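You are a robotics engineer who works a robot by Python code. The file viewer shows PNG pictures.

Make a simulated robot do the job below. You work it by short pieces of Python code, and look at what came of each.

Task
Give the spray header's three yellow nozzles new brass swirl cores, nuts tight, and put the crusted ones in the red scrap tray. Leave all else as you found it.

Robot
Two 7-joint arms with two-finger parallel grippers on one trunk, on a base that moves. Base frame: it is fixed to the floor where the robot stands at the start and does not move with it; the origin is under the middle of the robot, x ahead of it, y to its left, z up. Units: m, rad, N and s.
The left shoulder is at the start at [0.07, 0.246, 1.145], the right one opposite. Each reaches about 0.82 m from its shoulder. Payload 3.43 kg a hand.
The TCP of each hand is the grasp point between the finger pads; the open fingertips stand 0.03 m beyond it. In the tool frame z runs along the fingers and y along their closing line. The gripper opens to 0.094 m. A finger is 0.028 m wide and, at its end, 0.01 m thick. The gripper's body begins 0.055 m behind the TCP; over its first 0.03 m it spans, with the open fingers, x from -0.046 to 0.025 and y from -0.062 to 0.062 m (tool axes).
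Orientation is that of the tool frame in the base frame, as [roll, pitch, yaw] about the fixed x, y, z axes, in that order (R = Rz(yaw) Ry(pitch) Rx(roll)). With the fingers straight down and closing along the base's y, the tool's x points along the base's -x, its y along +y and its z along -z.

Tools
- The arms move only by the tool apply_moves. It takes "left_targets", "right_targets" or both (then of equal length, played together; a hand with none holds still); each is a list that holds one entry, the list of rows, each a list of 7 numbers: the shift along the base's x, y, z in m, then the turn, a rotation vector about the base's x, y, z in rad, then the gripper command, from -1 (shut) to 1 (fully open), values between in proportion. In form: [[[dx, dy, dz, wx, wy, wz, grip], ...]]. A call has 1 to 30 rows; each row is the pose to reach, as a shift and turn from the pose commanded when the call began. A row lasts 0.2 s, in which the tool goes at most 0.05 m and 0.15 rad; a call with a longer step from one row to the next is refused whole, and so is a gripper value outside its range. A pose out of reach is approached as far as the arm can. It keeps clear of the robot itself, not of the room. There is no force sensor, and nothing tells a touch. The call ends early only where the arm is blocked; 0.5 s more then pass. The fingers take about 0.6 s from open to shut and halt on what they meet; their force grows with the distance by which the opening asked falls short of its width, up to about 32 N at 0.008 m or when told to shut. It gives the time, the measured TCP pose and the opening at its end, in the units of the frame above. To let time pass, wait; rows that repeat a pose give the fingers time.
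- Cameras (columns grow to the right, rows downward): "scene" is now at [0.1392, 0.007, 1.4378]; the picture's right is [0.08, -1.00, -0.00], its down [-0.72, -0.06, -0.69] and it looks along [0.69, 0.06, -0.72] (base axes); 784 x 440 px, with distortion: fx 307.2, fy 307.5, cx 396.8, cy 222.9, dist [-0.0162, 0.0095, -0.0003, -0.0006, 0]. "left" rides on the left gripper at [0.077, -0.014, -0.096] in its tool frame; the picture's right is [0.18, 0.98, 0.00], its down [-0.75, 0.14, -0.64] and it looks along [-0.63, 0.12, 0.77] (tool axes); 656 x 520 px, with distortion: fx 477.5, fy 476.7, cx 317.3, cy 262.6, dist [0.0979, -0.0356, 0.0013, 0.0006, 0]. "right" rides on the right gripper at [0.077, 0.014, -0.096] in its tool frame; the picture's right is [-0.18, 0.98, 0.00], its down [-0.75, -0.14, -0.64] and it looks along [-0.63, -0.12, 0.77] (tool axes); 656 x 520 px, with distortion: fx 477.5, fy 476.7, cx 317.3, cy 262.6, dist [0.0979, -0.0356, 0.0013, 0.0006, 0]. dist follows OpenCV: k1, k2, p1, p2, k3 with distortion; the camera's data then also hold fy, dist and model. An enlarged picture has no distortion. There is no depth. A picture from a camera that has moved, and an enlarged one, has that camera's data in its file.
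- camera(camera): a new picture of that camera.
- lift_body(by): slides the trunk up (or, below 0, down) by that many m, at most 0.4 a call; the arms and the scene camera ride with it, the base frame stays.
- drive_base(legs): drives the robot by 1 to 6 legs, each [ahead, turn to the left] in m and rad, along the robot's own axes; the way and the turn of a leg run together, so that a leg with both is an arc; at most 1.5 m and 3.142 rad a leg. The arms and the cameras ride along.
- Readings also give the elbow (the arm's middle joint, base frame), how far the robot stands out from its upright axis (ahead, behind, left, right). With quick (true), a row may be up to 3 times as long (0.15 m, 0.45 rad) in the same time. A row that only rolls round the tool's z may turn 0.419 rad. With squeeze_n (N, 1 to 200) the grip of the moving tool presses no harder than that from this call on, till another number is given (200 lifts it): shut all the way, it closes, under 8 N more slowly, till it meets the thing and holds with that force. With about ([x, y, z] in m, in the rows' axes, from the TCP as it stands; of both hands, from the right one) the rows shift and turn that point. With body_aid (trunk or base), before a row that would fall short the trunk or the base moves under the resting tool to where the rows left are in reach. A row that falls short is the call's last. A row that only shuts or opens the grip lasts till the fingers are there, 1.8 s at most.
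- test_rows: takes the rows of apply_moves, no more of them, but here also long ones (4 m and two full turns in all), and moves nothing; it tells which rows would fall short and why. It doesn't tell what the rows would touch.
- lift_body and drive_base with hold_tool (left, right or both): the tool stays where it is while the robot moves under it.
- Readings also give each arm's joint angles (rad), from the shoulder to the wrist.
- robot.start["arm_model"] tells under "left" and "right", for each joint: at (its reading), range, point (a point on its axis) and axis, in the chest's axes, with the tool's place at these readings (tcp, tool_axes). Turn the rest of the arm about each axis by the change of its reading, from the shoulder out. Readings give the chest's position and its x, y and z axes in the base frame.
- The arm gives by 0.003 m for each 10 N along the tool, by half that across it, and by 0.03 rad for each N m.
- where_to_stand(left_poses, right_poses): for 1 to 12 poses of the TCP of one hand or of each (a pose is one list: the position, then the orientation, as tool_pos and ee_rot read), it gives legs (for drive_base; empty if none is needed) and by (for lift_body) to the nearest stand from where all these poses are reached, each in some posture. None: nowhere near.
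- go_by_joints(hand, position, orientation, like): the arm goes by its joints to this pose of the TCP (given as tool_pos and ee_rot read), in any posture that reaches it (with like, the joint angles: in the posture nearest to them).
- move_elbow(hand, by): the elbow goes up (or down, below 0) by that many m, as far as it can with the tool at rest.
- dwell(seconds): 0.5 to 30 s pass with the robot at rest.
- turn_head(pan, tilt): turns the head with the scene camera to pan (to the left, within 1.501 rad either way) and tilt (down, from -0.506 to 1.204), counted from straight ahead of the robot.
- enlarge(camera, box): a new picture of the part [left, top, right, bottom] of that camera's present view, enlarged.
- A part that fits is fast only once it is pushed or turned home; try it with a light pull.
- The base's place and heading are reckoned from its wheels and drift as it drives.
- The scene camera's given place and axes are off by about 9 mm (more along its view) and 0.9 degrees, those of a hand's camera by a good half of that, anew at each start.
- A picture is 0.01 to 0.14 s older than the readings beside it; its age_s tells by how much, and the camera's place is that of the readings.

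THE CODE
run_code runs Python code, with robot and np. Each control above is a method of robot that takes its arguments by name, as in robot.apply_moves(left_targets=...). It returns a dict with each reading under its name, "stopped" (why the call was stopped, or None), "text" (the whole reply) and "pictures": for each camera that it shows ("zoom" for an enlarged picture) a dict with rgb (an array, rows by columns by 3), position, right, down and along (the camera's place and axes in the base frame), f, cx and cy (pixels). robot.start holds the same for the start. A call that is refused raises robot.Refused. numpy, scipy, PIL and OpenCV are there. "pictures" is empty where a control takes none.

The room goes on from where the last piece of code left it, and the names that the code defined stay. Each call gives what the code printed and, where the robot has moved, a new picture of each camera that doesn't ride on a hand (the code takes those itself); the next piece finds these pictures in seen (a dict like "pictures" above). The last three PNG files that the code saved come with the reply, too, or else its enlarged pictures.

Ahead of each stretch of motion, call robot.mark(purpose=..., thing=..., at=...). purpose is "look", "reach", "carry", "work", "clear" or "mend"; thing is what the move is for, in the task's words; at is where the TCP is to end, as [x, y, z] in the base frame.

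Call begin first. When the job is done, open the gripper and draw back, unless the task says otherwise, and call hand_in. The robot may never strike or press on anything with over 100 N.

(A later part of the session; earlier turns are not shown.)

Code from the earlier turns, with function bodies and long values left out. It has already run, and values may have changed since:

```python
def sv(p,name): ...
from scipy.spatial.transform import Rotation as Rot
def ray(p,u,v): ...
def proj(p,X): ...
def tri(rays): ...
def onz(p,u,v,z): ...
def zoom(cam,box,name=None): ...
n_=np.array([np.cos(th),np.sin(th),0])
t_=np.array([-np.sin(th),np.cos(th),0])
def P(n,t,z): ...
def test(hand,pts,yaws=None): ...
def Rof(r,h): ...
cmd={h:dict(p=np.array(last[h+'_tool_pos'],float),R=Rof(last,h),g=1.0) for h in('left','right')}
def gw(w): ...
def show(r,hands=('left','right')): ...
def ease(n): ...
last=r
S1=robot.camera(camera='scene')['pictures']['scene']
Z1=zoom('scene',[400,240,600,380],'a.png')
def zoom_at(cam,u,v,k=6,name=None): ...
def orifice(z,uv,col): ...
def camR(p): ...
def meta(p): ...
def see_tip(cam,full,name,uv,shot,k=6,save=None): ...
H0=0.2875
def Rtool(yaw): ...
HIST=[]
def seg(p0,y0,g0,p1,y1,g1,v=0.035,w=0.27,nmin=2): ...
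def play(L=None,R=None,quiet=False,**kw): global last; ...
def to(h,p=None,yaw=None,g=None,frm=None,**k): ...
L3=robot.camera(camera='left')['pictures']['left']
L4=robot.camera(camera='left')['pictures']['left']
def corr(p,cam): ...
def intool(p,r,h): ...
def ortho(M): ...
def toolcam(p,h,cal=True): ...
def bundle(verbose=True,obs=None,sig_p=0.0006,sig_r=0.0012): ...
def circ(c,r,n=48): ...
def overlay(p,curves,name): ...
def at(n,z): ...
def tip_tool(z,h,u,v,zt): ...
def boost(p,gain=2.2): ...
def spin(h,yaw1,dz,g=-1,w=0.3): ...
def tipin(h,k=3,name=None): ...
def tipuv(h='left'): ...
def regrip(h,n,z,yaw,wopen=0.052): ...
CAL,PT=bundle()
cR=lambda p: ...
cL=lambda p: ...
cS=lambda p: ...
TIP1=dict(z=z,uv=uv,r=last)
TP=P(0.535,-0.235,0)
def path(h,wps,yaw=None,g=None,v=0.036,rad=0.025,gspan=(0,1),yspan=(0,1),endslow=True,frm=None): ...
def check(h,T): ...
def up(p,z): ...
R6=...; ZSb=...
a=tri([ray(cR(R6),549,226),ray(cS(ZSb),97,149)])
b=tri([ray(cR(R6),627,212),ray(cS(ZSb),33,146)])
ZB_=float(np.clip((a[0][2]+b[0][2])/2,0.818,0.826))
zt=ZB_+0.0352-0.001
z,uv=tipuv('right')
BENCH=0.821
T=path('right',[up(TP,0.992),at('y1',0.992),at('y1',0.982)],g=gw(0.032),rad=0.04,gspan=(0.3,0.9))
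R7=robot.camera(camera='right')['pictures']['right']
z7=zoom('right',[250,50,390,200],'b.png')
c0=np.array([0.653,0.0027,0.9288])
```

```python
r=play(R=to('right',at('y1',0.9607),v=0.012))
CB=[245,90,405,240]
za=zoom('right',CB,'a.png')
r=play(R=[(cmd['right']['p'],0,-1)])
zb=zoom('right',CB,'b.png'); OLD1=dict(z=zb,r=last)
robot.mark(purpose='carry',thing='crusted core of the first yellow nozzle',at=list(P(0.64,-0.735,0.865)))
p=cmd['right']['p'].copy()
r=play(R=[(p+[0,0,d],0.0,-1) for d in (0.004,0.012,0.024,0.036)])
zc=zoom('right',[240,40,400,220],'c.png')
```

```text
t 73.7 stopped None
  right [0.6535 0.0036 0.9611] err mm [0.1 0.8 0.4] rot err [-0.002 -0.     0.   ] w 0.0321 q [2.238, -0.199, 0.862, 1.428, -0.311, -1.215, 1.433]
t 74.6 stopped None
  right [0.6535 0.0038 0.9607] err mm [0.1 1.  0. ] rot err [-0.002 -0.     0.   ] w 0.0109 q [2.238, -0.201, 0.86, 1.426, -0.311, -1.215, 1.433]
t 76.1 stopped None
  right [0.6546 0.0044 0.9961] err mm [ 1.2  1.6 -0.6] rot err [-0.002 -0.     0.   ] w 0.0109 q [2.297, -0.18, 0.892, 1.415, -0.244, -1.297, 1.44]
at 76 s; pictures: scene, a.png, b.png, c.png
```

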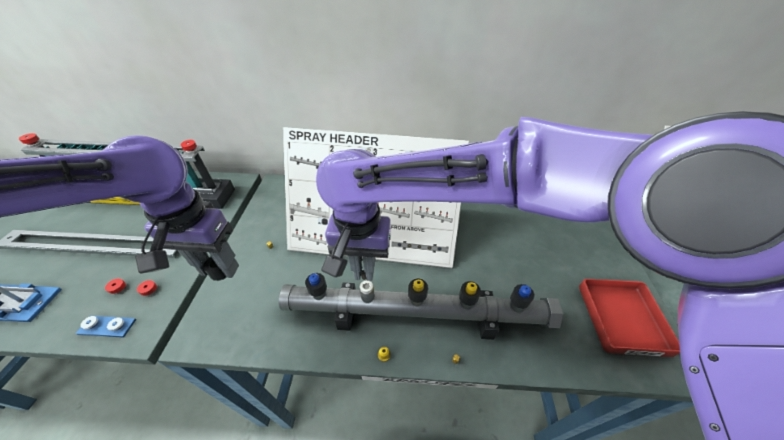

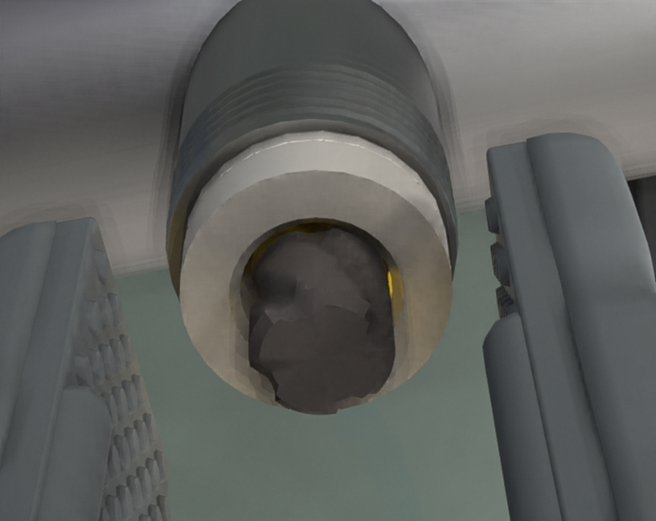

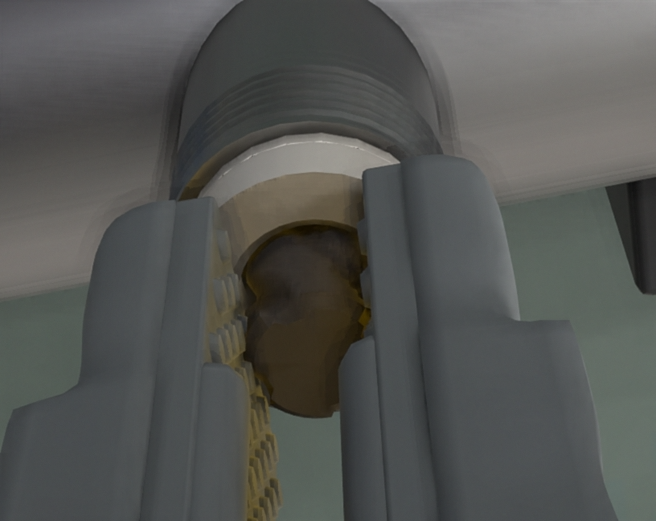

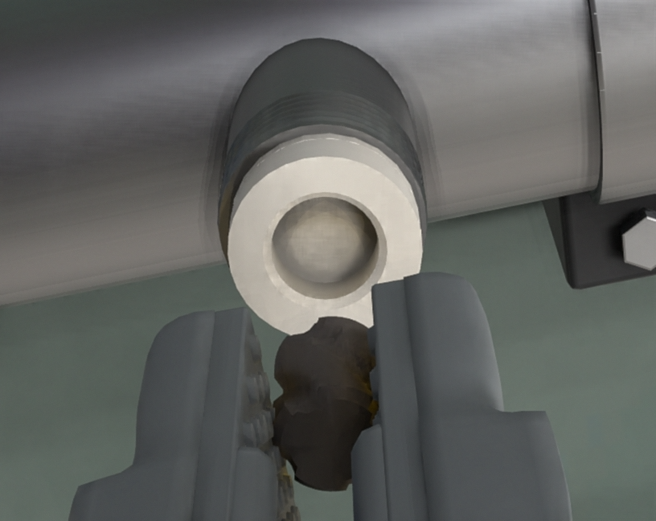

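```python
S=cS(S1)
cs=[onz(S,u,v,0.845) for u,v in((581,280),(642,282),(683,350),(605,350))]
for c in cs: print(c,round(c@n_,3),round(c@t_,3))
TC=np.mean(cs,0); print(TC,TC@n_,TC@t_)
TR1=TC+0.035*n_
T=path('right',[up(cmd['right']['p'],1.005)-0.03*t_,up(TR1+0.09*t_,1.005),up(TR1,0.94),up(TR1,0.868)],rad=0.05,v=0.038)
print(len(T))
if check('right',T):
    r=play(R=T)
    sv(robot.camera(camera='right')['pictures']['right'],'a.png')
```

```text
[ 0.8942 -0.4239  0.845 ] 0.726 -0.673
[ 0.94   -0.5556  0.845 ] 0.73 -0.812
[ 0.7935 -0.6064  0.845 ] 0.575 -0.817
[ 0.7376 -0.4642  0.845 ] 0.564 -0.664
[ 0.8413 -0.5125  0.845 ] 0.6486049576024808 -0.7414883096026244
20
t 80.5 stopped None
  right [ 0.8746 -0.501   0.8678] err mm [-0.1  1.  -0.2] rot err [-0.002 -0.    -0.001] w 0.0109 q [2.185, 0.944, 0.394, 1.456, -0.754, -1.183, 0.482]
at 81 s; pictures: scene, a.png
```

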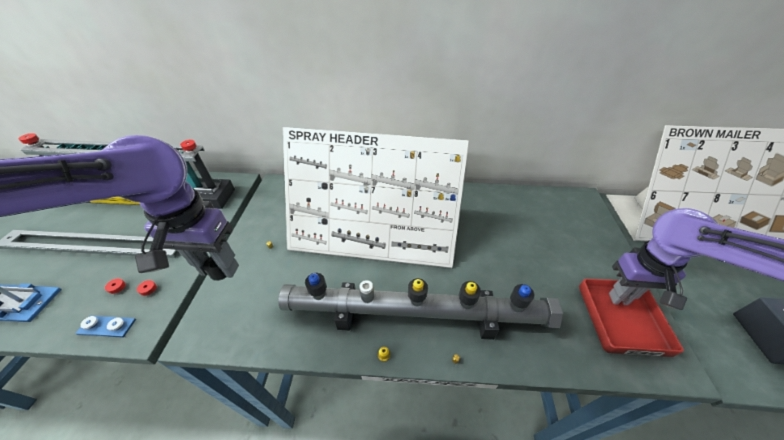

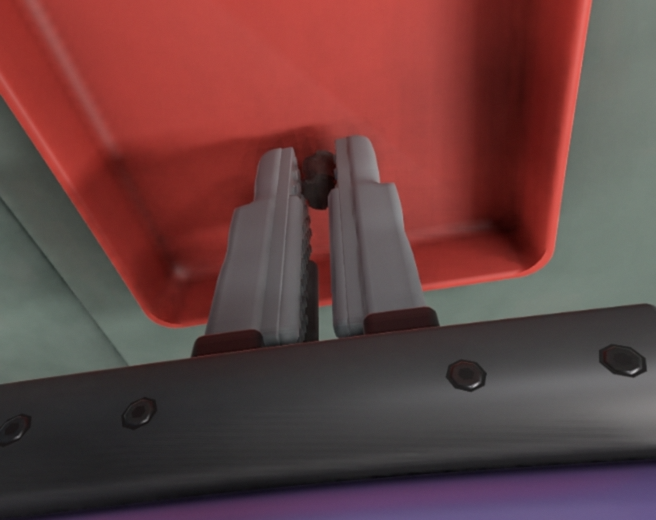

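```python
r=play(R=[(up(TR1,0.8645),0,-1),(up(TR1,0.8645),0,gw(0.022)),(up(TR1,0.8645),0,gw(0.034))],quiet=True)
za=zoom('right',CB,'b.png')
CF,e=tri([ray(cL(L3),223,253),ray(cL(L4),643,171),ray(cS(Z1),252,369),ray(cS(ZSb),620,280)]); print(CF,e,CF@n_,CF@t_)
robot.mark(purpose='reach',thing='new brass swirl core',at=[CF[0],CF[1],0.861])
T=path('right',[up(TR1,0.93),P(0.535,-0.66,0.93),up(CF,0.93),up(CF,0.89)],g=gw(0.034),rad=0.05,v=0.04)
print(len(T))
if check('right',T):
    r=play(R=T)
    R8=robot.camera(camera='right')['pictures']['right']; sv(R8,'a.png')
    z8=zoom('right',[265,80,385,190],'c.png')
```

```text
[ 0.6218 -0.197   0.838 ] [0.000985998016888264, 0.0010977130160815893, 0.0002874620754811759, 0.0004207402268798915] 0.5339526195217834 -0.374619851580342
16
t 85.6 stopped None
  right [ 0.6215 -0.1961  0.8907] err mm [-0.3  0.9  0.7] rot err [-0.002 -0.    -0.001] w 0.034 q [2.428, 0.159, 0.586, 2.189, -0.768, -0.703, 1.422]
at 86 s; pictures: scene, b.png, a.png, c.png
```

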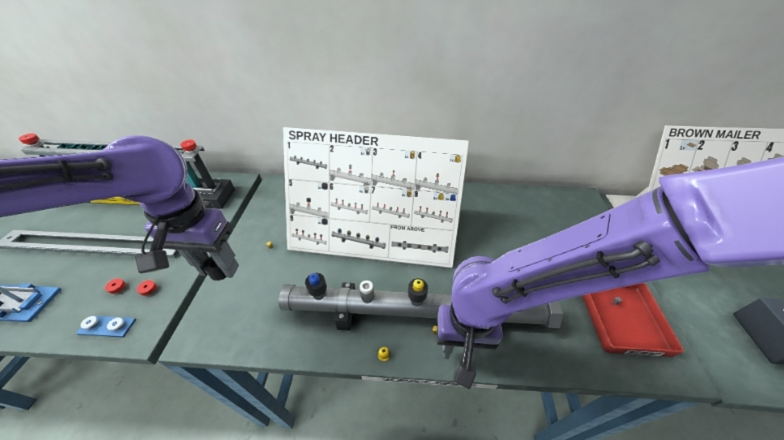

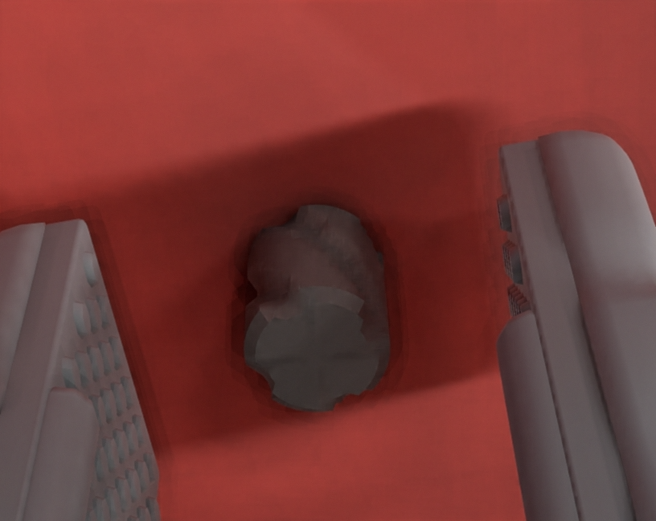

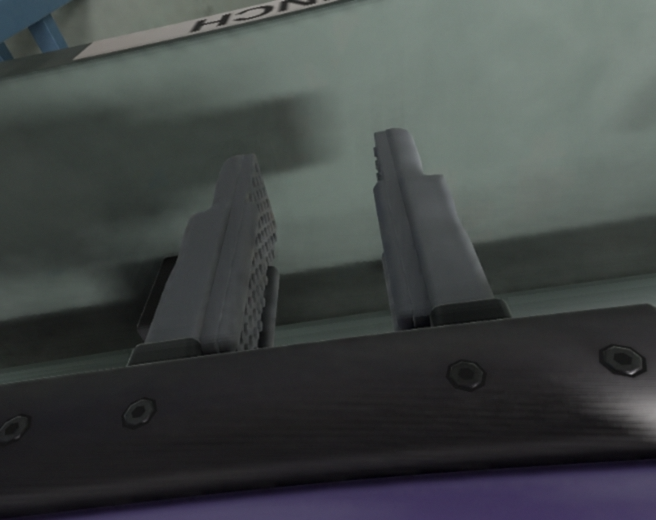

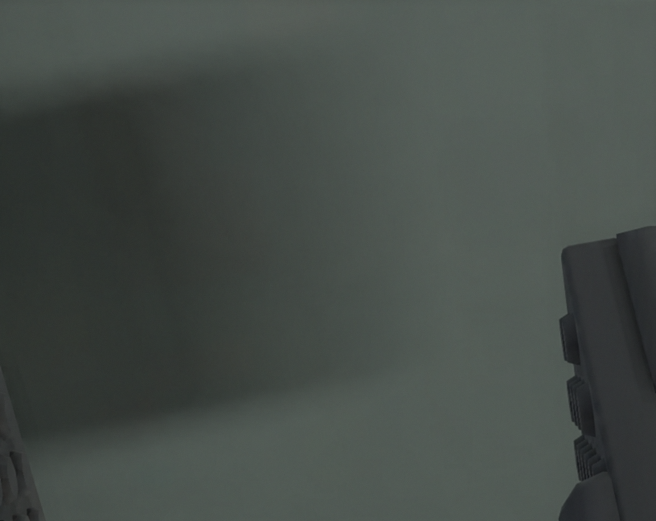

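```python
S2=robot.camera(camera='scene')['pictures']['scene']
zs=zoom('scene',[380,295,500,365],'a.png')
zr=zoom('right',[400,130,656,340],'b.png')
zt_=zoom('scene',[560,265,700,365],'c.png')
print(HIST[-1][1]['text'])
```

```text
time: 85.6
left_tool_pos: [0.5532, 0.2373, 1.0191]
left_ee_rot: [-3.139, 0.002, -2.857]
left_gripper_width: 0.0371
left_joint angles: [2.964, 0.876, 0.105, 2.066, -0.593, -1.388, 0.866]
left_elbow: [0.2399, 0.2735, 1.3247]
right_tool_pos: [0.6215, -0.1961, 0.8907]
right_ee_rot: [-3.14, 0.0, -2.855]
right_gripper_width: 0.034
right_joint angles: [2.428, 0.159, 0.586, 2.189, -0.768, -0.703, 1.422]
right_elbow: [0.5871, -0.4005, 1.3454]
right joints allow a turn about the tool's z of: [2.443, -5.061]
trunk travel left (down, up): [-0.725, 0.115]
robot x, y, heading: [0.247, -0.2098, 0.286]
stands out: [0.484, 0.272, 0.546, 0.347]
chest position: [0.2448, -0.2125, 1.1443]
chest axes: [[0.9591, 0.2831, 0.0], [-0.2831, 0.9591, -0.0001], [0.0, 0.0001, 1.0]]
head pan, tilt: [0.08, 0.803]
at 86 s; pictures: a.png, b.png, c.png
```

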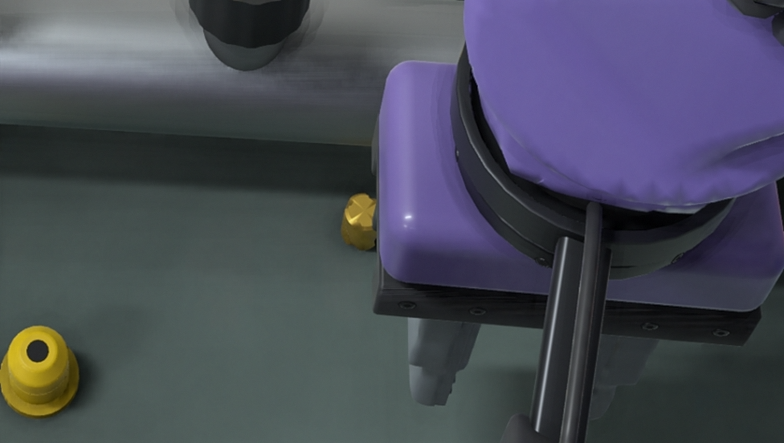

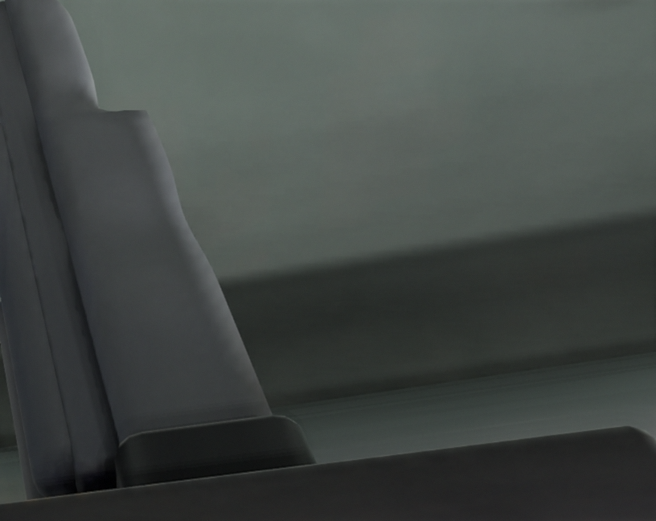

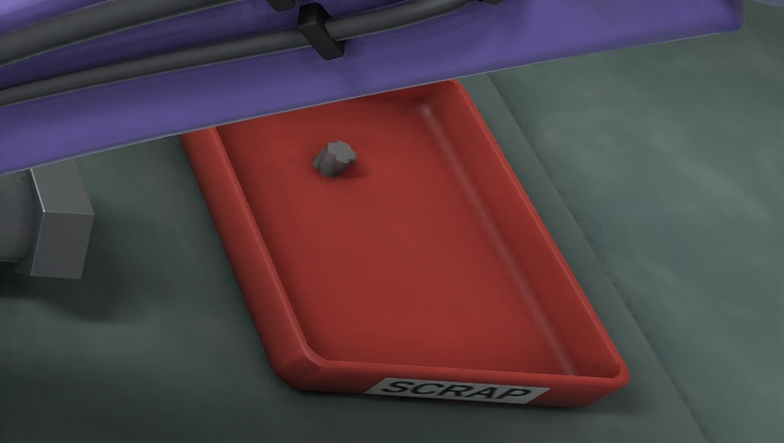

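```python
C2=onz(cS(zs),361,206,0.838); print(C2,C2@n_,C2@t_)
print('old place by scene',onz(cS(ZSb),620,280,0.838))
print('tip by scene',onz(cS(zs),37,350,BENCH+0.022),TP)
print('proj in right',proj(cR(R8),C2))
for n in('y1','y2','y3'): print(n,PT[n]@n_,PT[n]@t_)
# pipe fit: overlay on the first scene enlargement
a=PT['y1']+0.15*t_; b=PT['y3']-0.15*t_
cur=[]
Sx=cS(zoom('scene',[270,260,440,360]))
for zc_,rr in((0.871,0.025),):
    for tt in(-0.06,-0.16,-0.24):
        c=P(0.6237,tt,zc_); ang=np.linspace(0,2*np.pi,60)
        cur.append(c+np.outer(np.cos(ang),n_)*rr+np.outer(np.sin(ang),[0,0,1])*rr)
overlay(Sx,cur,'a.png')
Lx=cL(L3); cur=[]
for tt in(-0.16,-0.24,-0.34):
    c=P(0.6237,tt,0.871); cur.append(c+np.outer(np.cos(ang),n_)*0.025+np.outer(np.sin(ang),[0,0,1])*0.025)
overlay(Lx,cur,'b.png')
```

```text
[ 0.6641 -0.1422  0.838 ] 0.5907127093495974 -0.3350413396208538
old place by scene [ 0.622  -0.1974  0.838 ]
tip by scene [ 0.5805 -0.0627  0.843 ] [ 0.5809 -0.0635  0.    ]
proj in right [[438.8562 257.0089]]
y1 0.6236703170020715 -0.1935433824442295
y2 0.6242582160950713 -0.2935941083808211
y3 0.6248566604730765 -0.39367755220978307
at 86 s; pictures: a.png, b.png
```

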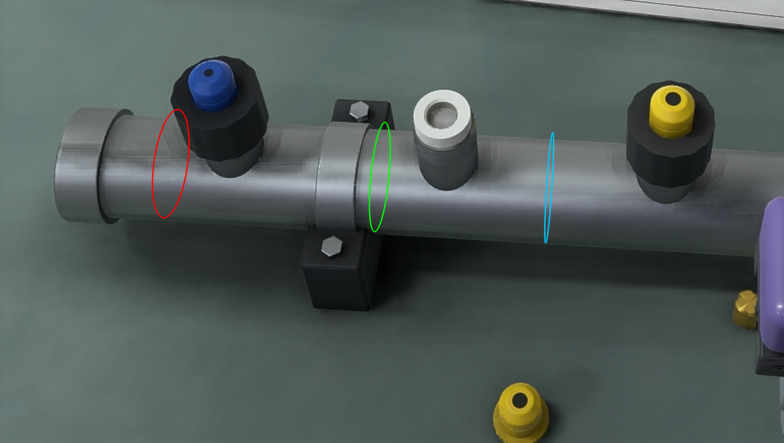

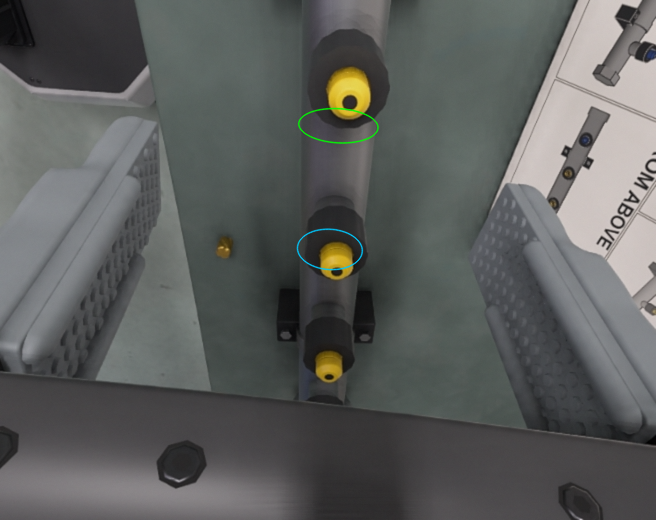

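```python
for h in cmd: cmd[h]['tilt']=0.0
def Rtool(yaw,tilt=0.0): return Rot.from_euler('z',H0+yaw)*Rot.from_euler('y',np.pi-tilt)
def mkrow(h,row):
    p,y,g=row[:3]; tl=row[3] if len(row)>3 else cmd[h]['tilt']
    if abs(tl-cmd[h]['tilt'])<1e-9: w=[0.,0.,float(y-cmd[h]['yaw'])]
    else: w=[float(x) for x in (Rtool(y,tl)*Rtool(cmd[h]['yaw'],cmd[h]['tilt']).inv()).as_rotvec()]
    return [float(x) for x in (np.array(p)-cmd[h]['p'])]+w+[float(g)]
def play(L=None,R=None,quiet=False,**kw):
    global last
    tr={h:t for h,t in(('left',L),('right',R)) if t}
    n=max(len(t) for t in tr.values())
    for h in tr: tr[h]=list(tr[h])+[tr[h][-1]]*(n-len(tr[h]))
    nc=int(np.ceil(n/30)); cuts=np.linspace(0,n,nc+1).round().astype(int)
    for a,b in zip(cuts[:-1],cuts[1:]):
        args={h+'_targets':[[mkrow(h,row) for row in t[a:b]]] for h,t in tr.items()}
        r=robot.apply_moves(**args,**kw); last=r
        for h,t in tr.items():
            row=t[b-1]; tl=row[3] if len(row)>3 else cmd[h]['tilt']
            cmd[h].update(p=np.array(row[0],float),yaw=float(row[1]),g=float(row[2]),tilt=float(tl),R=Rtool(row[1],tl))
        HIST.append(({h:dict(cmd[h]) for h in cmd},{k:v for k,v in r.items() if k!='pictures'}))
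        if r['stopped']:
            show(r,list(tr)); raise RuntimeError('STOPPED '+r['text'])
    if not quiet: show(r,list(tr))
    return r
def check(h,T):
    idx=np.unique(np.linspace(0,len(T)-1,min(len(T),30)).round().astype(int))
    t=robot.test_rows(**{h+'_targets':[[mkrow(h,T[i]) for i in idx]]})['text']
    ok='every row' in t
    if not ok: print(h,t)
    return ok
def tilted(h,T,t1,span=(0,1),t0=None):
    t0=cmd[h]['tilt'] if t0 is None else t0; n=len(T)
    out=[]
    for i,row in enumerate(T):
        s=np.clip(((i+1)/n-span[0])/(span[1]-span[0]),0,1); s=0.5*s+0.5*(3*s*s-2*s**3)
        out.append(tuple(row[:3])+(t0+(t1-t0)*s,))
    return out
AL=np.radians(28); YH=0.015
Rt=Rtool(YH,AL).as_matrix()
def tcp_for(X,off): return np.array(X)-Rt@np.array(off)
G=tcp_for(up(C2,0.8315),[0.003,0,0.03]); PRE=G-0.03*Rt[:,2]
print(G,G@n_,PRE,PRE@n_)
INS=tcp_for(at('y1',0.9345),[0.003,0,0.03])
ok=check('right',[(PRE,YH,0,AL),(G,YH,0,AL),(G-0.14*Rt[:,2],YH,0,AL),(INS+[0,0,0.03],YH,0,AL),(INS,YH,0,AL)])
if ok:
    robot.mark(purpose='reach',thing='new brass swirl core',at=list(G))
    T=tilted('right',to('right',PRE,YH,nmin=5),AL)
    r=play(R=T)
    R9=robot.camera(camera='right')['pictures']['right']; sv(R9,'a.png')
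    uv=proj(cR(R9),C2)[0]; z9=zoom_at('right',uv[0],uv[1]-10,4)
    overlay(cR(z9),[circ(C2,0.0063),circ(up(C2,BENCH),0.0063)],'b.png')
```

```text
[ 0.6531 -0.1456  0.8594] 0.5792774409799042 [ 0.6397 -0.1498  0.8859] 0.5651933381092635
t 87.7 stopped None
  right [ 0.64   -0.1476  0.8869] err mm [0.3 2.2 1. ] rot err [ 0.002 -0.001 -0.004] w 0.034 q [2.436, -0.068, 0.665, 2.267, -1.733, -0.724, 2.508]
at 88 s; pictures: scene, a.png, b.png
```

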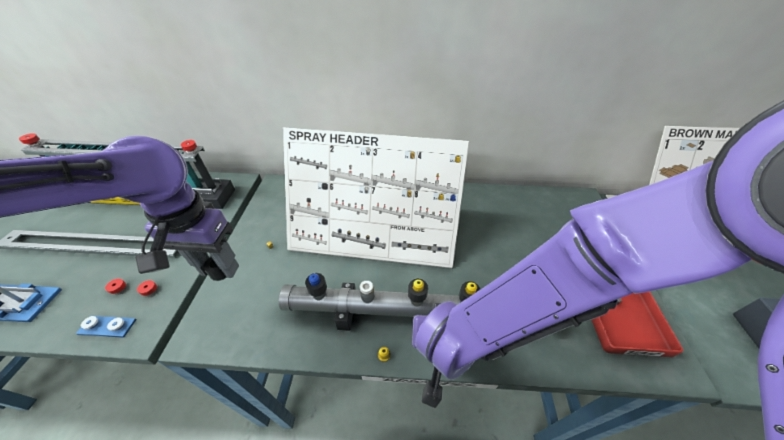

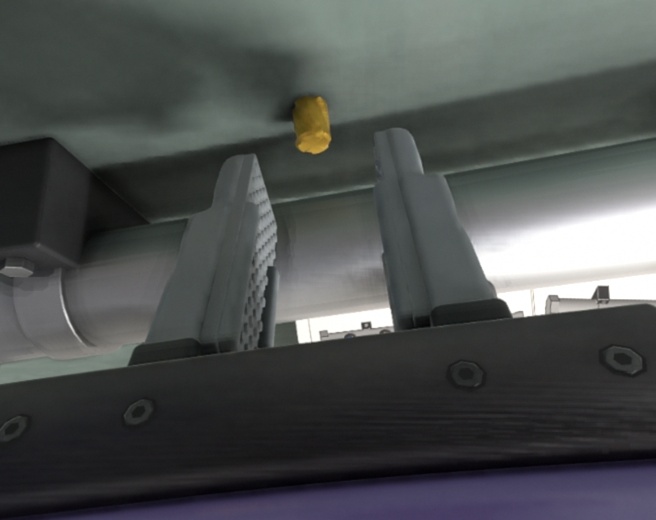

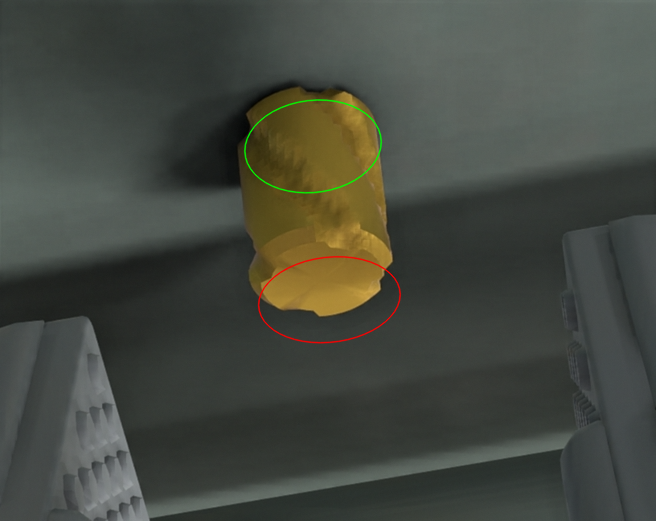

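```python
X,e=tri([ray(cR(z9),322,279),ray(cS(zs),361,206)]); print(X,e,X@n_,X@t_)
for zt0 in(0.836,0.837,0.838): 
    Y=onz(cR(z9),322,279,zt0); print(zt0,Y,Y@n_,Y@t_)
Y=onz(cR(z9),322,279,0.8365)
overlay(cR(z9),[circ(Y,0.0053),circ(Y-[0,0,0.001],0.0063),circ(Y-[0,0,0.015],0.0063),circ(Y-[0,0,0.016],0.0053)],'b.png')
```

```text
[ 0.6659 -0.1421  0.8343] [0.00011651738572186051, 0.00011651738572182207] 0.5924777420450715 -0.33554290119510033
0.836 [ 0.6636 -0.1427  0.836 ] 0.5901449068436433 -0.33539706336116265
0.837 [ 0.6623 -0.143   0.837 ] 0.5887887272914635 -0.3352444232618958
0.838 [ 0.6609 -0.1432  0.838 ] 0.5874325477392838 -0.335091783162629
at 88 s; pictures: b.png
```

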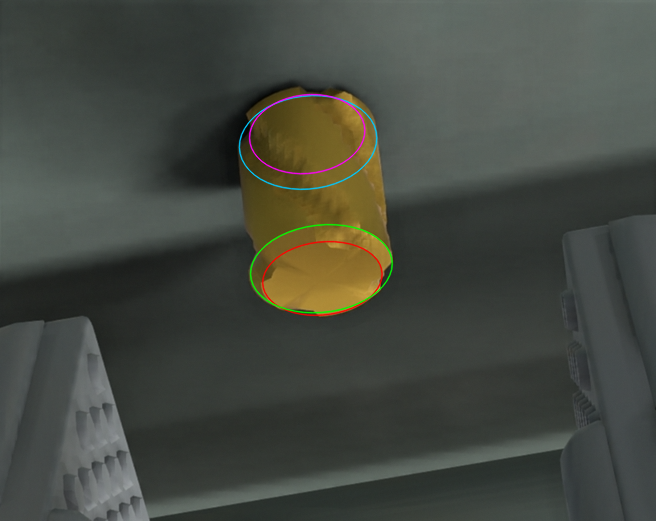

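```python
C2=P(0.590,-0.3353,0.838)
G=tcp_for(up(C2,0.8310),[0.003,0,0.03])-0.001*t_
r=play(R=to('right',G,v=0.012))
za=zoom('right',CB,'a.png')
r=play(R=[(G,YH,-1)])
zb=zoom('right',CB,'b.png'); NEW1=dict(z=zb,r=last)
sv(robot.camera(camera='right')['pictures']['right'],'c.png')
```

```text
t 88.9 stopped None
  right [ 0.6528 -0.1458  0.8596] err mm [-0.   1.2  0.7] rot err [ 0.002  0.004 -0.003] w 0.034 q [2.339, -0.089, 0.614, 2.203, -1.829, -0.726, 2.555]
t 89.4 stopped None
  right [ 0.6529 -0.1457  0.8594] err mm [0.1 1.3 0.5] rot err [ 0.001  0.003 -0.004] w 0.0111 q [2.337, -0.089, 0.614, 2.201, -1.829, -0.726, 2.555]
at 89 s; pictures: scene, a.png, b.png, c.png
```

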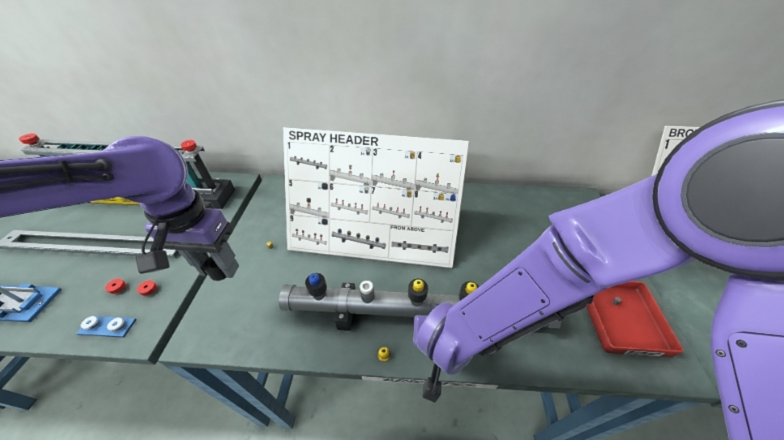

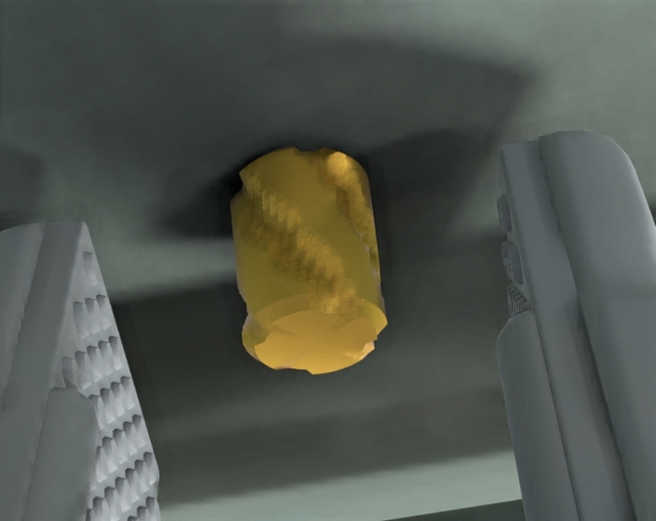

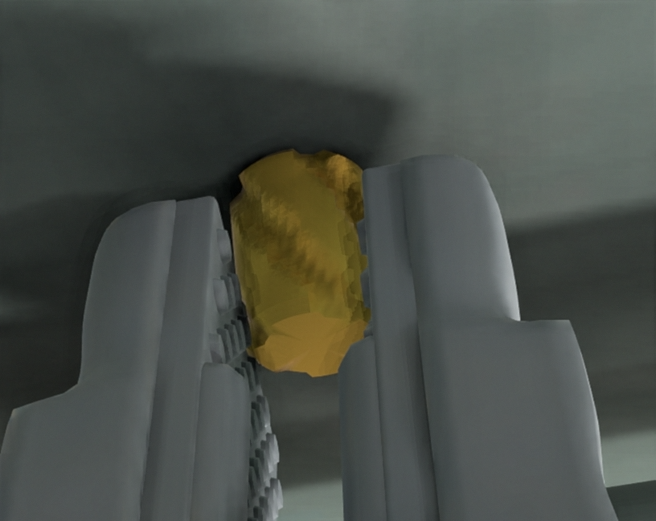

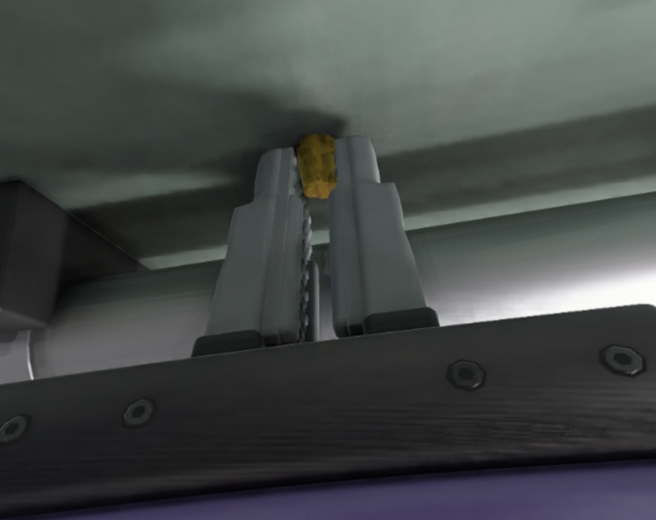

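```python
Y=onz(cR(za),316,341,0.838); print('core top from za',Y,Y@n_,Y@t_)
X,e=tri([ray(cR(z9),322,279),ray(cR(za),316,341),ray(cS(zs),361,206)]); print(X,X@n_,e)
Ctop=P(0.590,-0.3353,0.838)
tcpm=np.array(last['right_tool_pos']); OFF=Ctop-tcpm; print('core top rel TCP',OFF,OFF@n_,OFF@t_)
SEAT=np.array([0.653,0.0027,0.9288])
OFF=OFF-(OFF@t_)*t_
HOV=up(SEAT,0.9288+0.017+0.006)-OFF-0.001*t_
robot.mark(purpose='carry',thing='new brass swirl core into the first yellow nozzle',at=list(HOV-[0,0,0.013]))
a=G-0.06*Rt[:,2]
T=path('right',[a,P(0.555,-0.25,0.985),up(HOV,0.99),HOV],rad=0.035,v=0.033)
print(len(T),HOV)
if check('right',T):
    r=play(R=T)
    zh=zoom('right',[245,60,405,210]); sv(zh,'a.png')
    ct=np.array(last['right_tool_pos'])+OFF
    overlay(cR(zh),[circ(SEAT,0.0125),circ(SEAT,0.008),circ(ct,0.0053),circ(ct-[0,0,0.016],0.0063)],'b.png')
    zs2=zoom('scene',[320,250,420,320],'c.png')
```

```text
core top from za [ 0.6614 -0.1423  0.838 ] 0.5881164612010048 -0.3342974027356101
[ 0.6653 -0.142   0.8352] 0.5919488679128354 [0.0005780795758316844, 0.0006116003430998434, 0.00013631604604562238]
core top rel TCP [ 0.0106  0.003  -0.0214] 0.010986040296520436 -0.0002630849167553113
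9 [ 0.6428 -0.0016  0.9732]
t 91.7 stopped None
  right [0.6419 0.0004 0.9744] err mm [-0.9  2.   1.2] rot err [ 0.001  0.001 -0.004] w 0.0111 q [2.423, -0.202, 0.937, 1.785, -1.026, -0.967, 2.004]
at 92 s; pictures: scene, a.png, b.png, c.png
```

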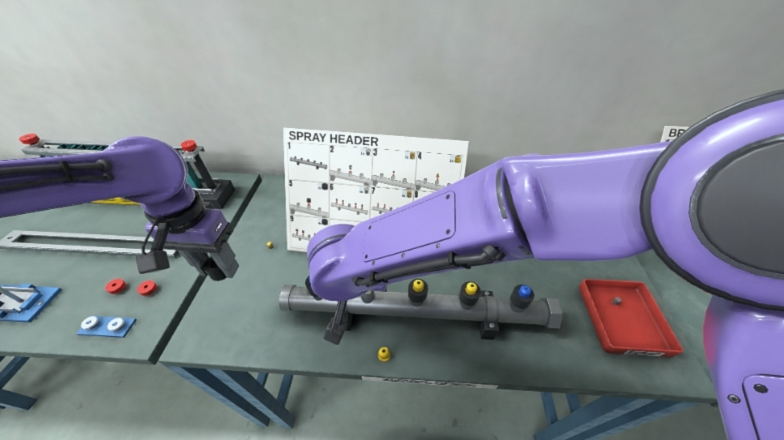

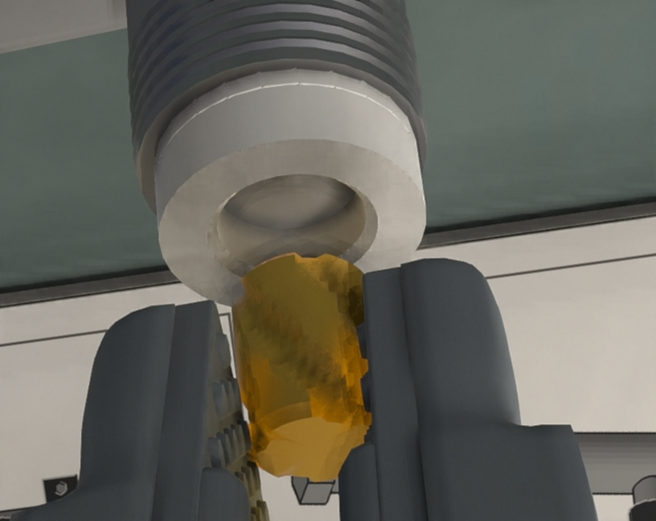

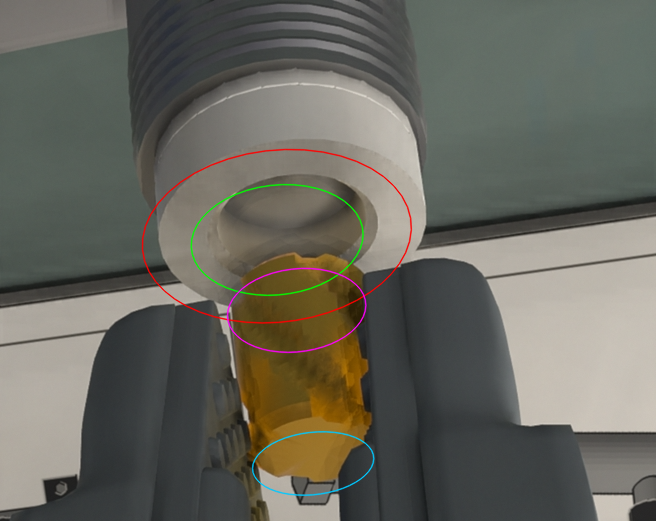

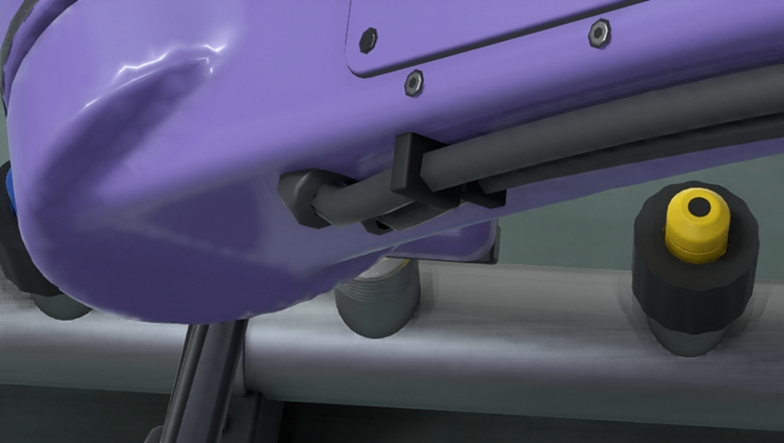

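```python
a=onz(cR(zh),292,229,0.9288); b=onz(cR(zh),315,447,last['right_tool_pos'][2]-0.0214)
d=a-b; print(a,b,'dn,dt',d@n_,d@t_)
```

```text
[0.6511 0.0039 0.9288] [0.6496 0.0035 0.953 ] dn,dt 0.0015737368701680939 -0.00010130354028065557
at 92 s; pictures: none, as the robot has not moved
```

```python
p=cmd['right']['p']+0.001*n_
r=play(R=[(p-[0,0,d],YH,-1) for d in(0.003,0.006,0.009,0.0112)])
zh2=zoom('right',[245,60,405,210],'a.png')
```

```text
t 93.0 stopped None
  right [ 0.6445 -0.0002  0.9622] err mm [0.7 1.1 0.2] rot err [ 0.004  0.004 -0.003] w 0.0111 q [2.407, -0.22, 0.915, 1.782, -1.052, -0.937, 2.014]
at 93 s; pictures: scene, a.png
```

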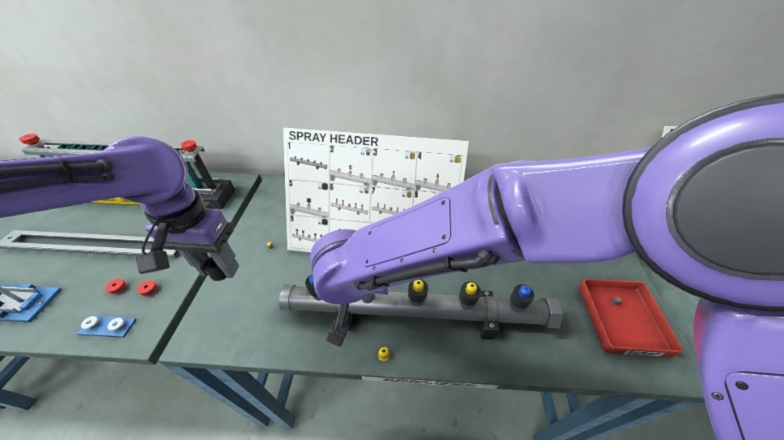

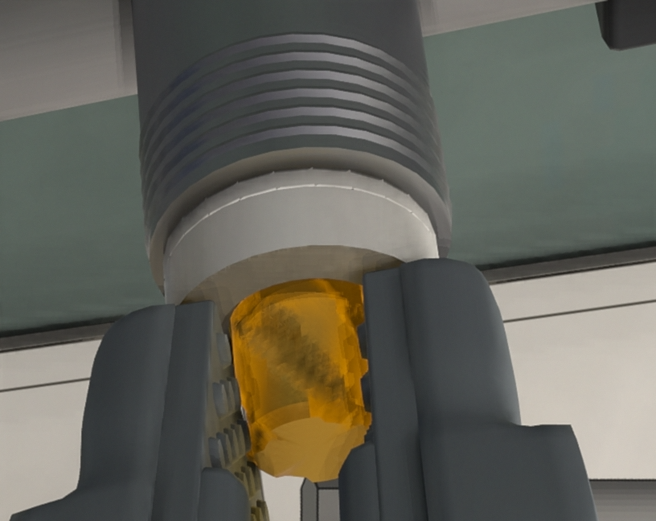

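```python
p=cmd['right']['p']-[0,0,0.001]
r=play(R=[(p,YH,-1),(p,YH,gw(0.018)),(p,YH,gw(0.032))])
zh3=zoom('right',[245,60,405,210],'a.png')
s=onz(cR(zh),292,229,0.9288)
overlay(cR(zh3),[circ(s,0.0125),circ(s+[0,0,0.0095],0.0053)],'b.png')
```

```text
t 94.3 stopped None
  right [0.6451 0.0003 0.9615] err mm [1.3 1.6 0.5] rot err [ 0.003  0.002 -0.004] w 0.0319 q [2.405, -0.223, 0.913, 1.778, -1.054, -0.935, 2.014]
at 94 s; pictures: scene, a.png, b.png
```

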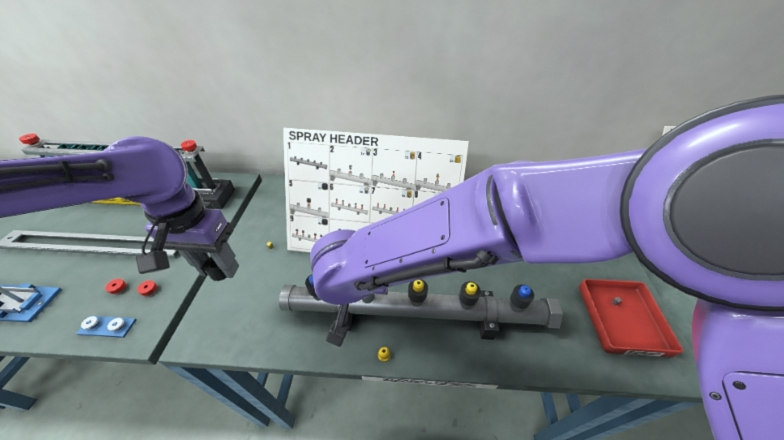

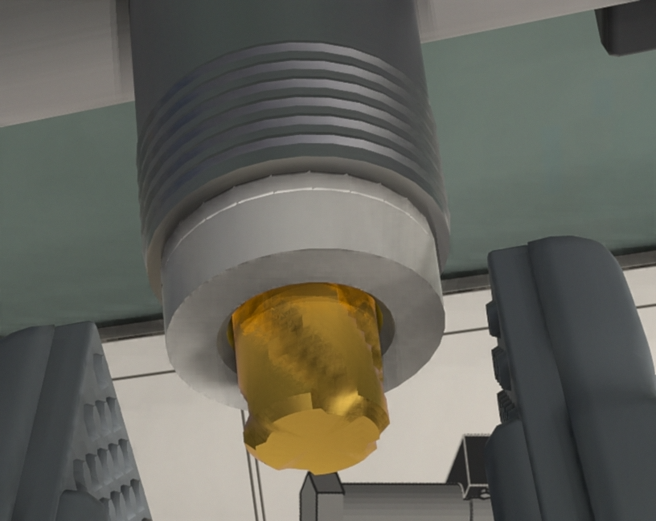

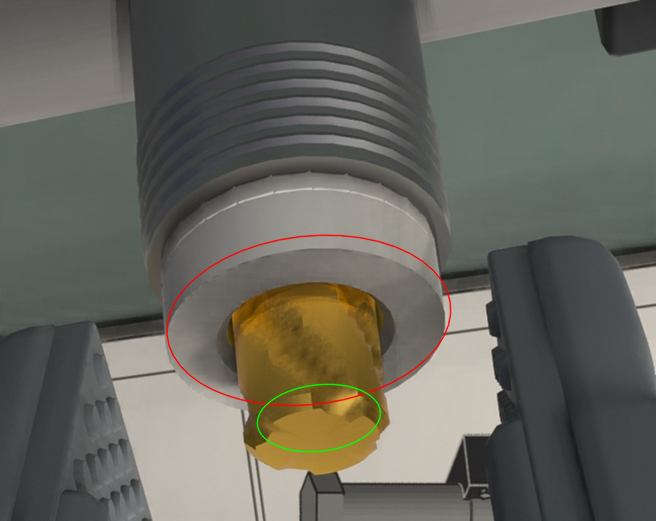

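```python
robot.mark(purpose='reach',thing='tip of the first yellow nozzle',at=list(up(TP,0.8563)))
p=cmd['right']['p']
T=path('right',[p-0.04*Rt[:,2],up(TP,0.975),up(TP,0.885)],yaw=0.0,g=gw(0.038),rad=0.035,v=0.03)
T=tilted('right',T,0.0,span=(0.1,0.85))
if check('right',T):
    r=play(R=T)
    z,uv=tipuv('right'); sv(z,'a.png'); print(uv, tip_tool(z,'right',uv[0],uv[1],0.885-(BENCH+0.022)))
    zs2=zoom('scene',[320,250,420,320],'c.png')
```

```text
t 96.6 stopped None
  right [ 0.5823 -0.0619  0.8854] err mm [1.4 1.6 0.4] rot err [ 0.003 -0.    -0.003] w 0.038 q [2.147, -0.045, 0.915, 1.859, -0.789, -0.984, 1.765]
[ 322.8742  160.85   1900.    ] [0.0004 0.0005 0.042 ]
at 97 s; pictures: scene, a.png, c.png
```

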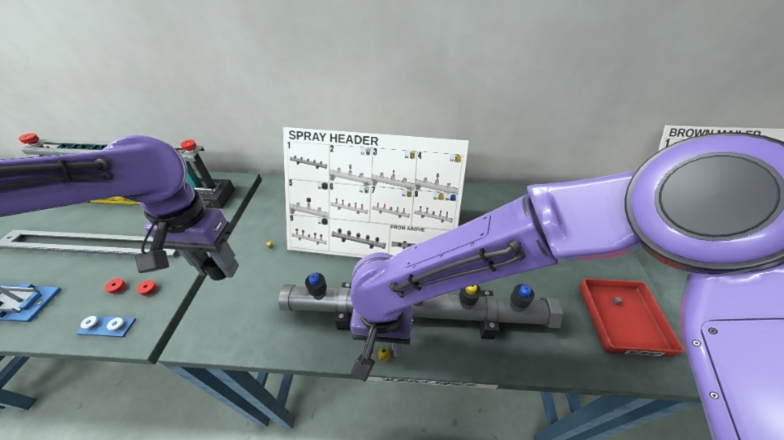

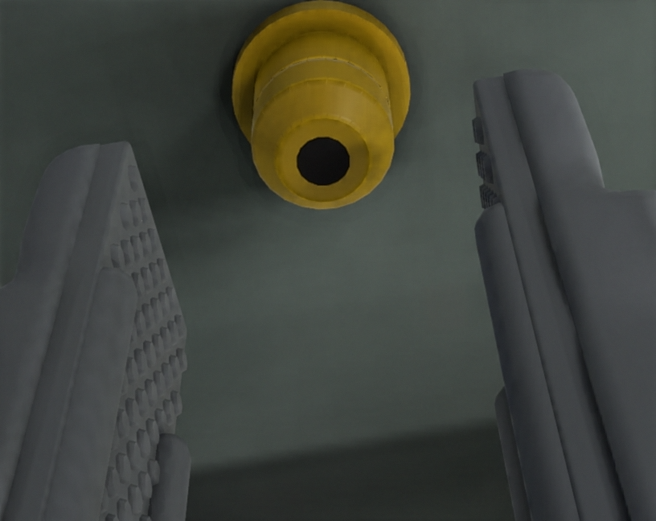

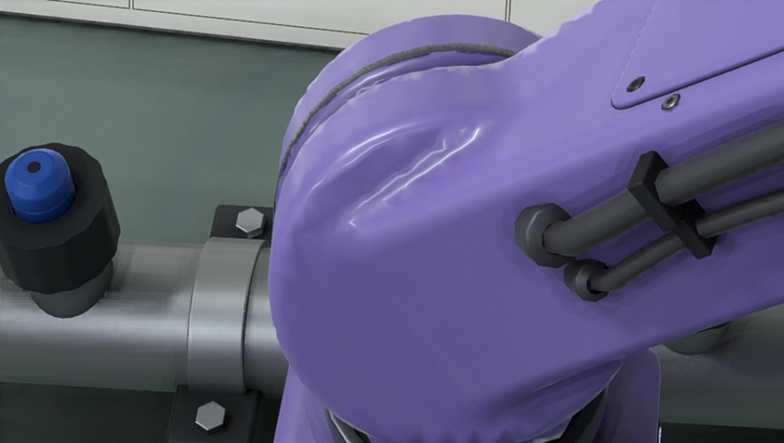

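```python
r=play(R=to('right',up(TP,0.8563),v=0.014),quiet=True)
r=play(R=[(cmd['right']['p'],0,-1)])
z,uv=tipuv('right'); print(uv, tip_tool(z,'right',uv[0],uv[1],last['right_tool_pos'][2]-(BENCH+0.022)))
robot.mark(purpose='carry',thing='tip of the first yellow nozzle',at=list(at('y1',0.964)))
T=path('right',[up(TP,0.995),at('y1',0.995),at('y1',0.982)],rad=0.04,v=0.034)
r=play(R=T)
zk=zoom('right',[240,40,400,220],'a.png')
z,uv=tipuv('right'); print(uv)
c0=np.array([0.653,0.0027,0.9288]); tp=onz(cR(z),uv[0],uv[1],last['right_tool_pos'][2]-0.0132); print(tp)
overlay(cR(zk),[circ(c0,0.0125),circ(c0-[0,0,0.006],0.0125),circ(tp-[0,0,0.022],0.0125)],'b.png')
zs2=zoom('scene',[320,250,420,320],'c.png')
```

```text
t 98.3 stopped None
  right [ 0.5827 -0.0616  0.8566] err mm [1.8 1.9 0.3] rot err [ 0.003 -0.    -0.003] w 0.0179 q [2.086, -0.082, 0.874, 1.831, -0.859, -0.934, 1.778]
[ 321.0693  282.0061 2454.    ] [0.0009 0.0001 0.0136]
t 100.6 stopped None
  right [0.654  0.0045 0.982 ] err mm [0.6 1.7 0. ] rot err [ 0.002 -0.001 -0.001] w 0.0179 q [2.133, -0.089, 1.038, 1.422, -0.478, -1.388, 1.604]
[ 321.0087  282.1222 2415.    ]
[0.6527 0.0052 0.9688]
at 101 s; pictures: scene, a.png, b.png, c.png
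```

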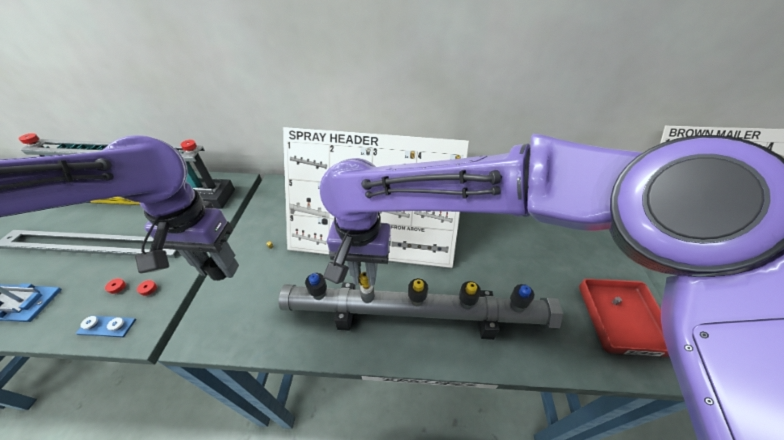

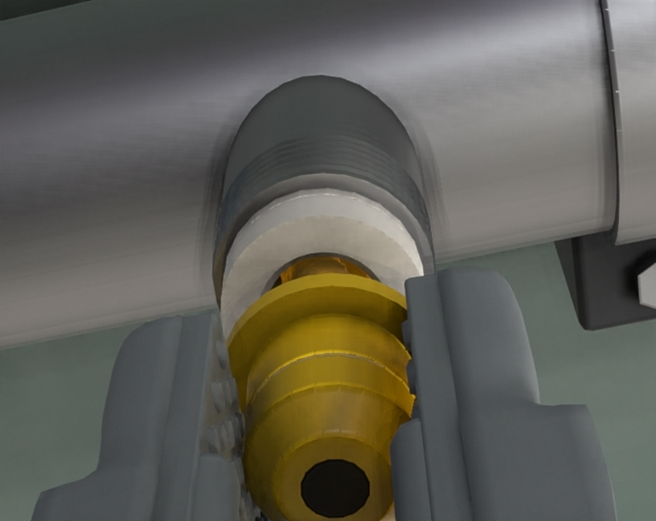

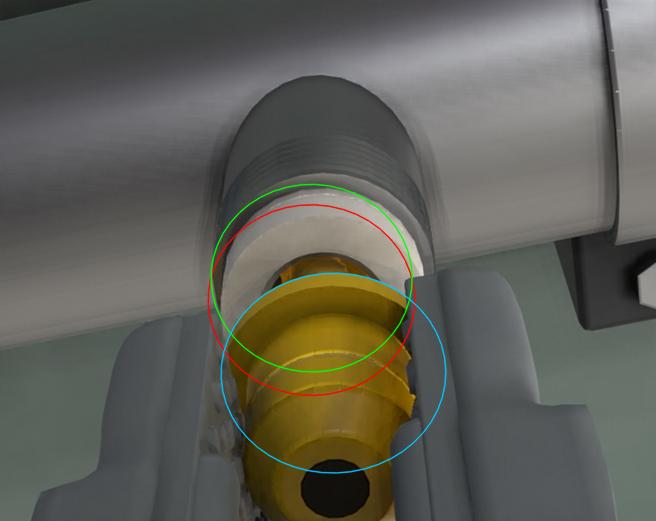

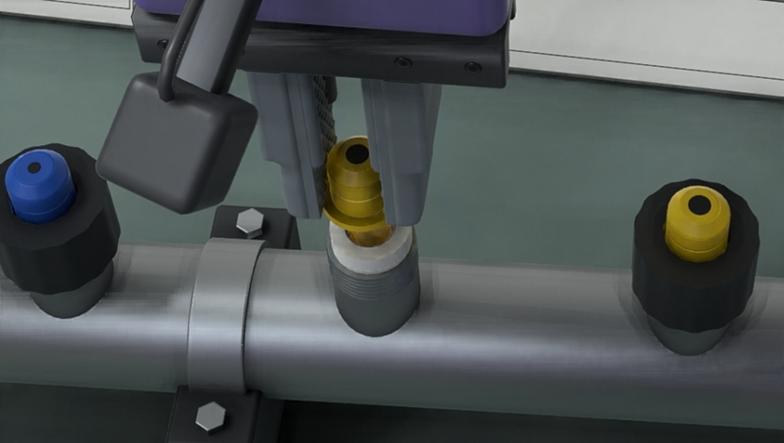

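```python
p=cmd['right']['p']+0.0005*n_-0.001*t_
r=play(R=[(up(p,z_),0,-1) for z_ in(0.978,0.973,0.968,0.964,0.9625)])
z,uv=tipuv('right'); print(uv); sv(z,'a.png'); sv(TIP1['z'],'b.png')
```

```text
t 101.8 stopped None
  right [0.6547 0.003  0.9636] err mm [0.5 1.  1.1] rot err [ 0.002 -0.002 -0.001] w 0.0179 q [2.11, -0.096, 1.014, 1.429, -0.508, -1.342, 1.592]
[ 320.9627  282.1501 2411.    ]
at 102 s; pictures: scene, a.png, b.png
```

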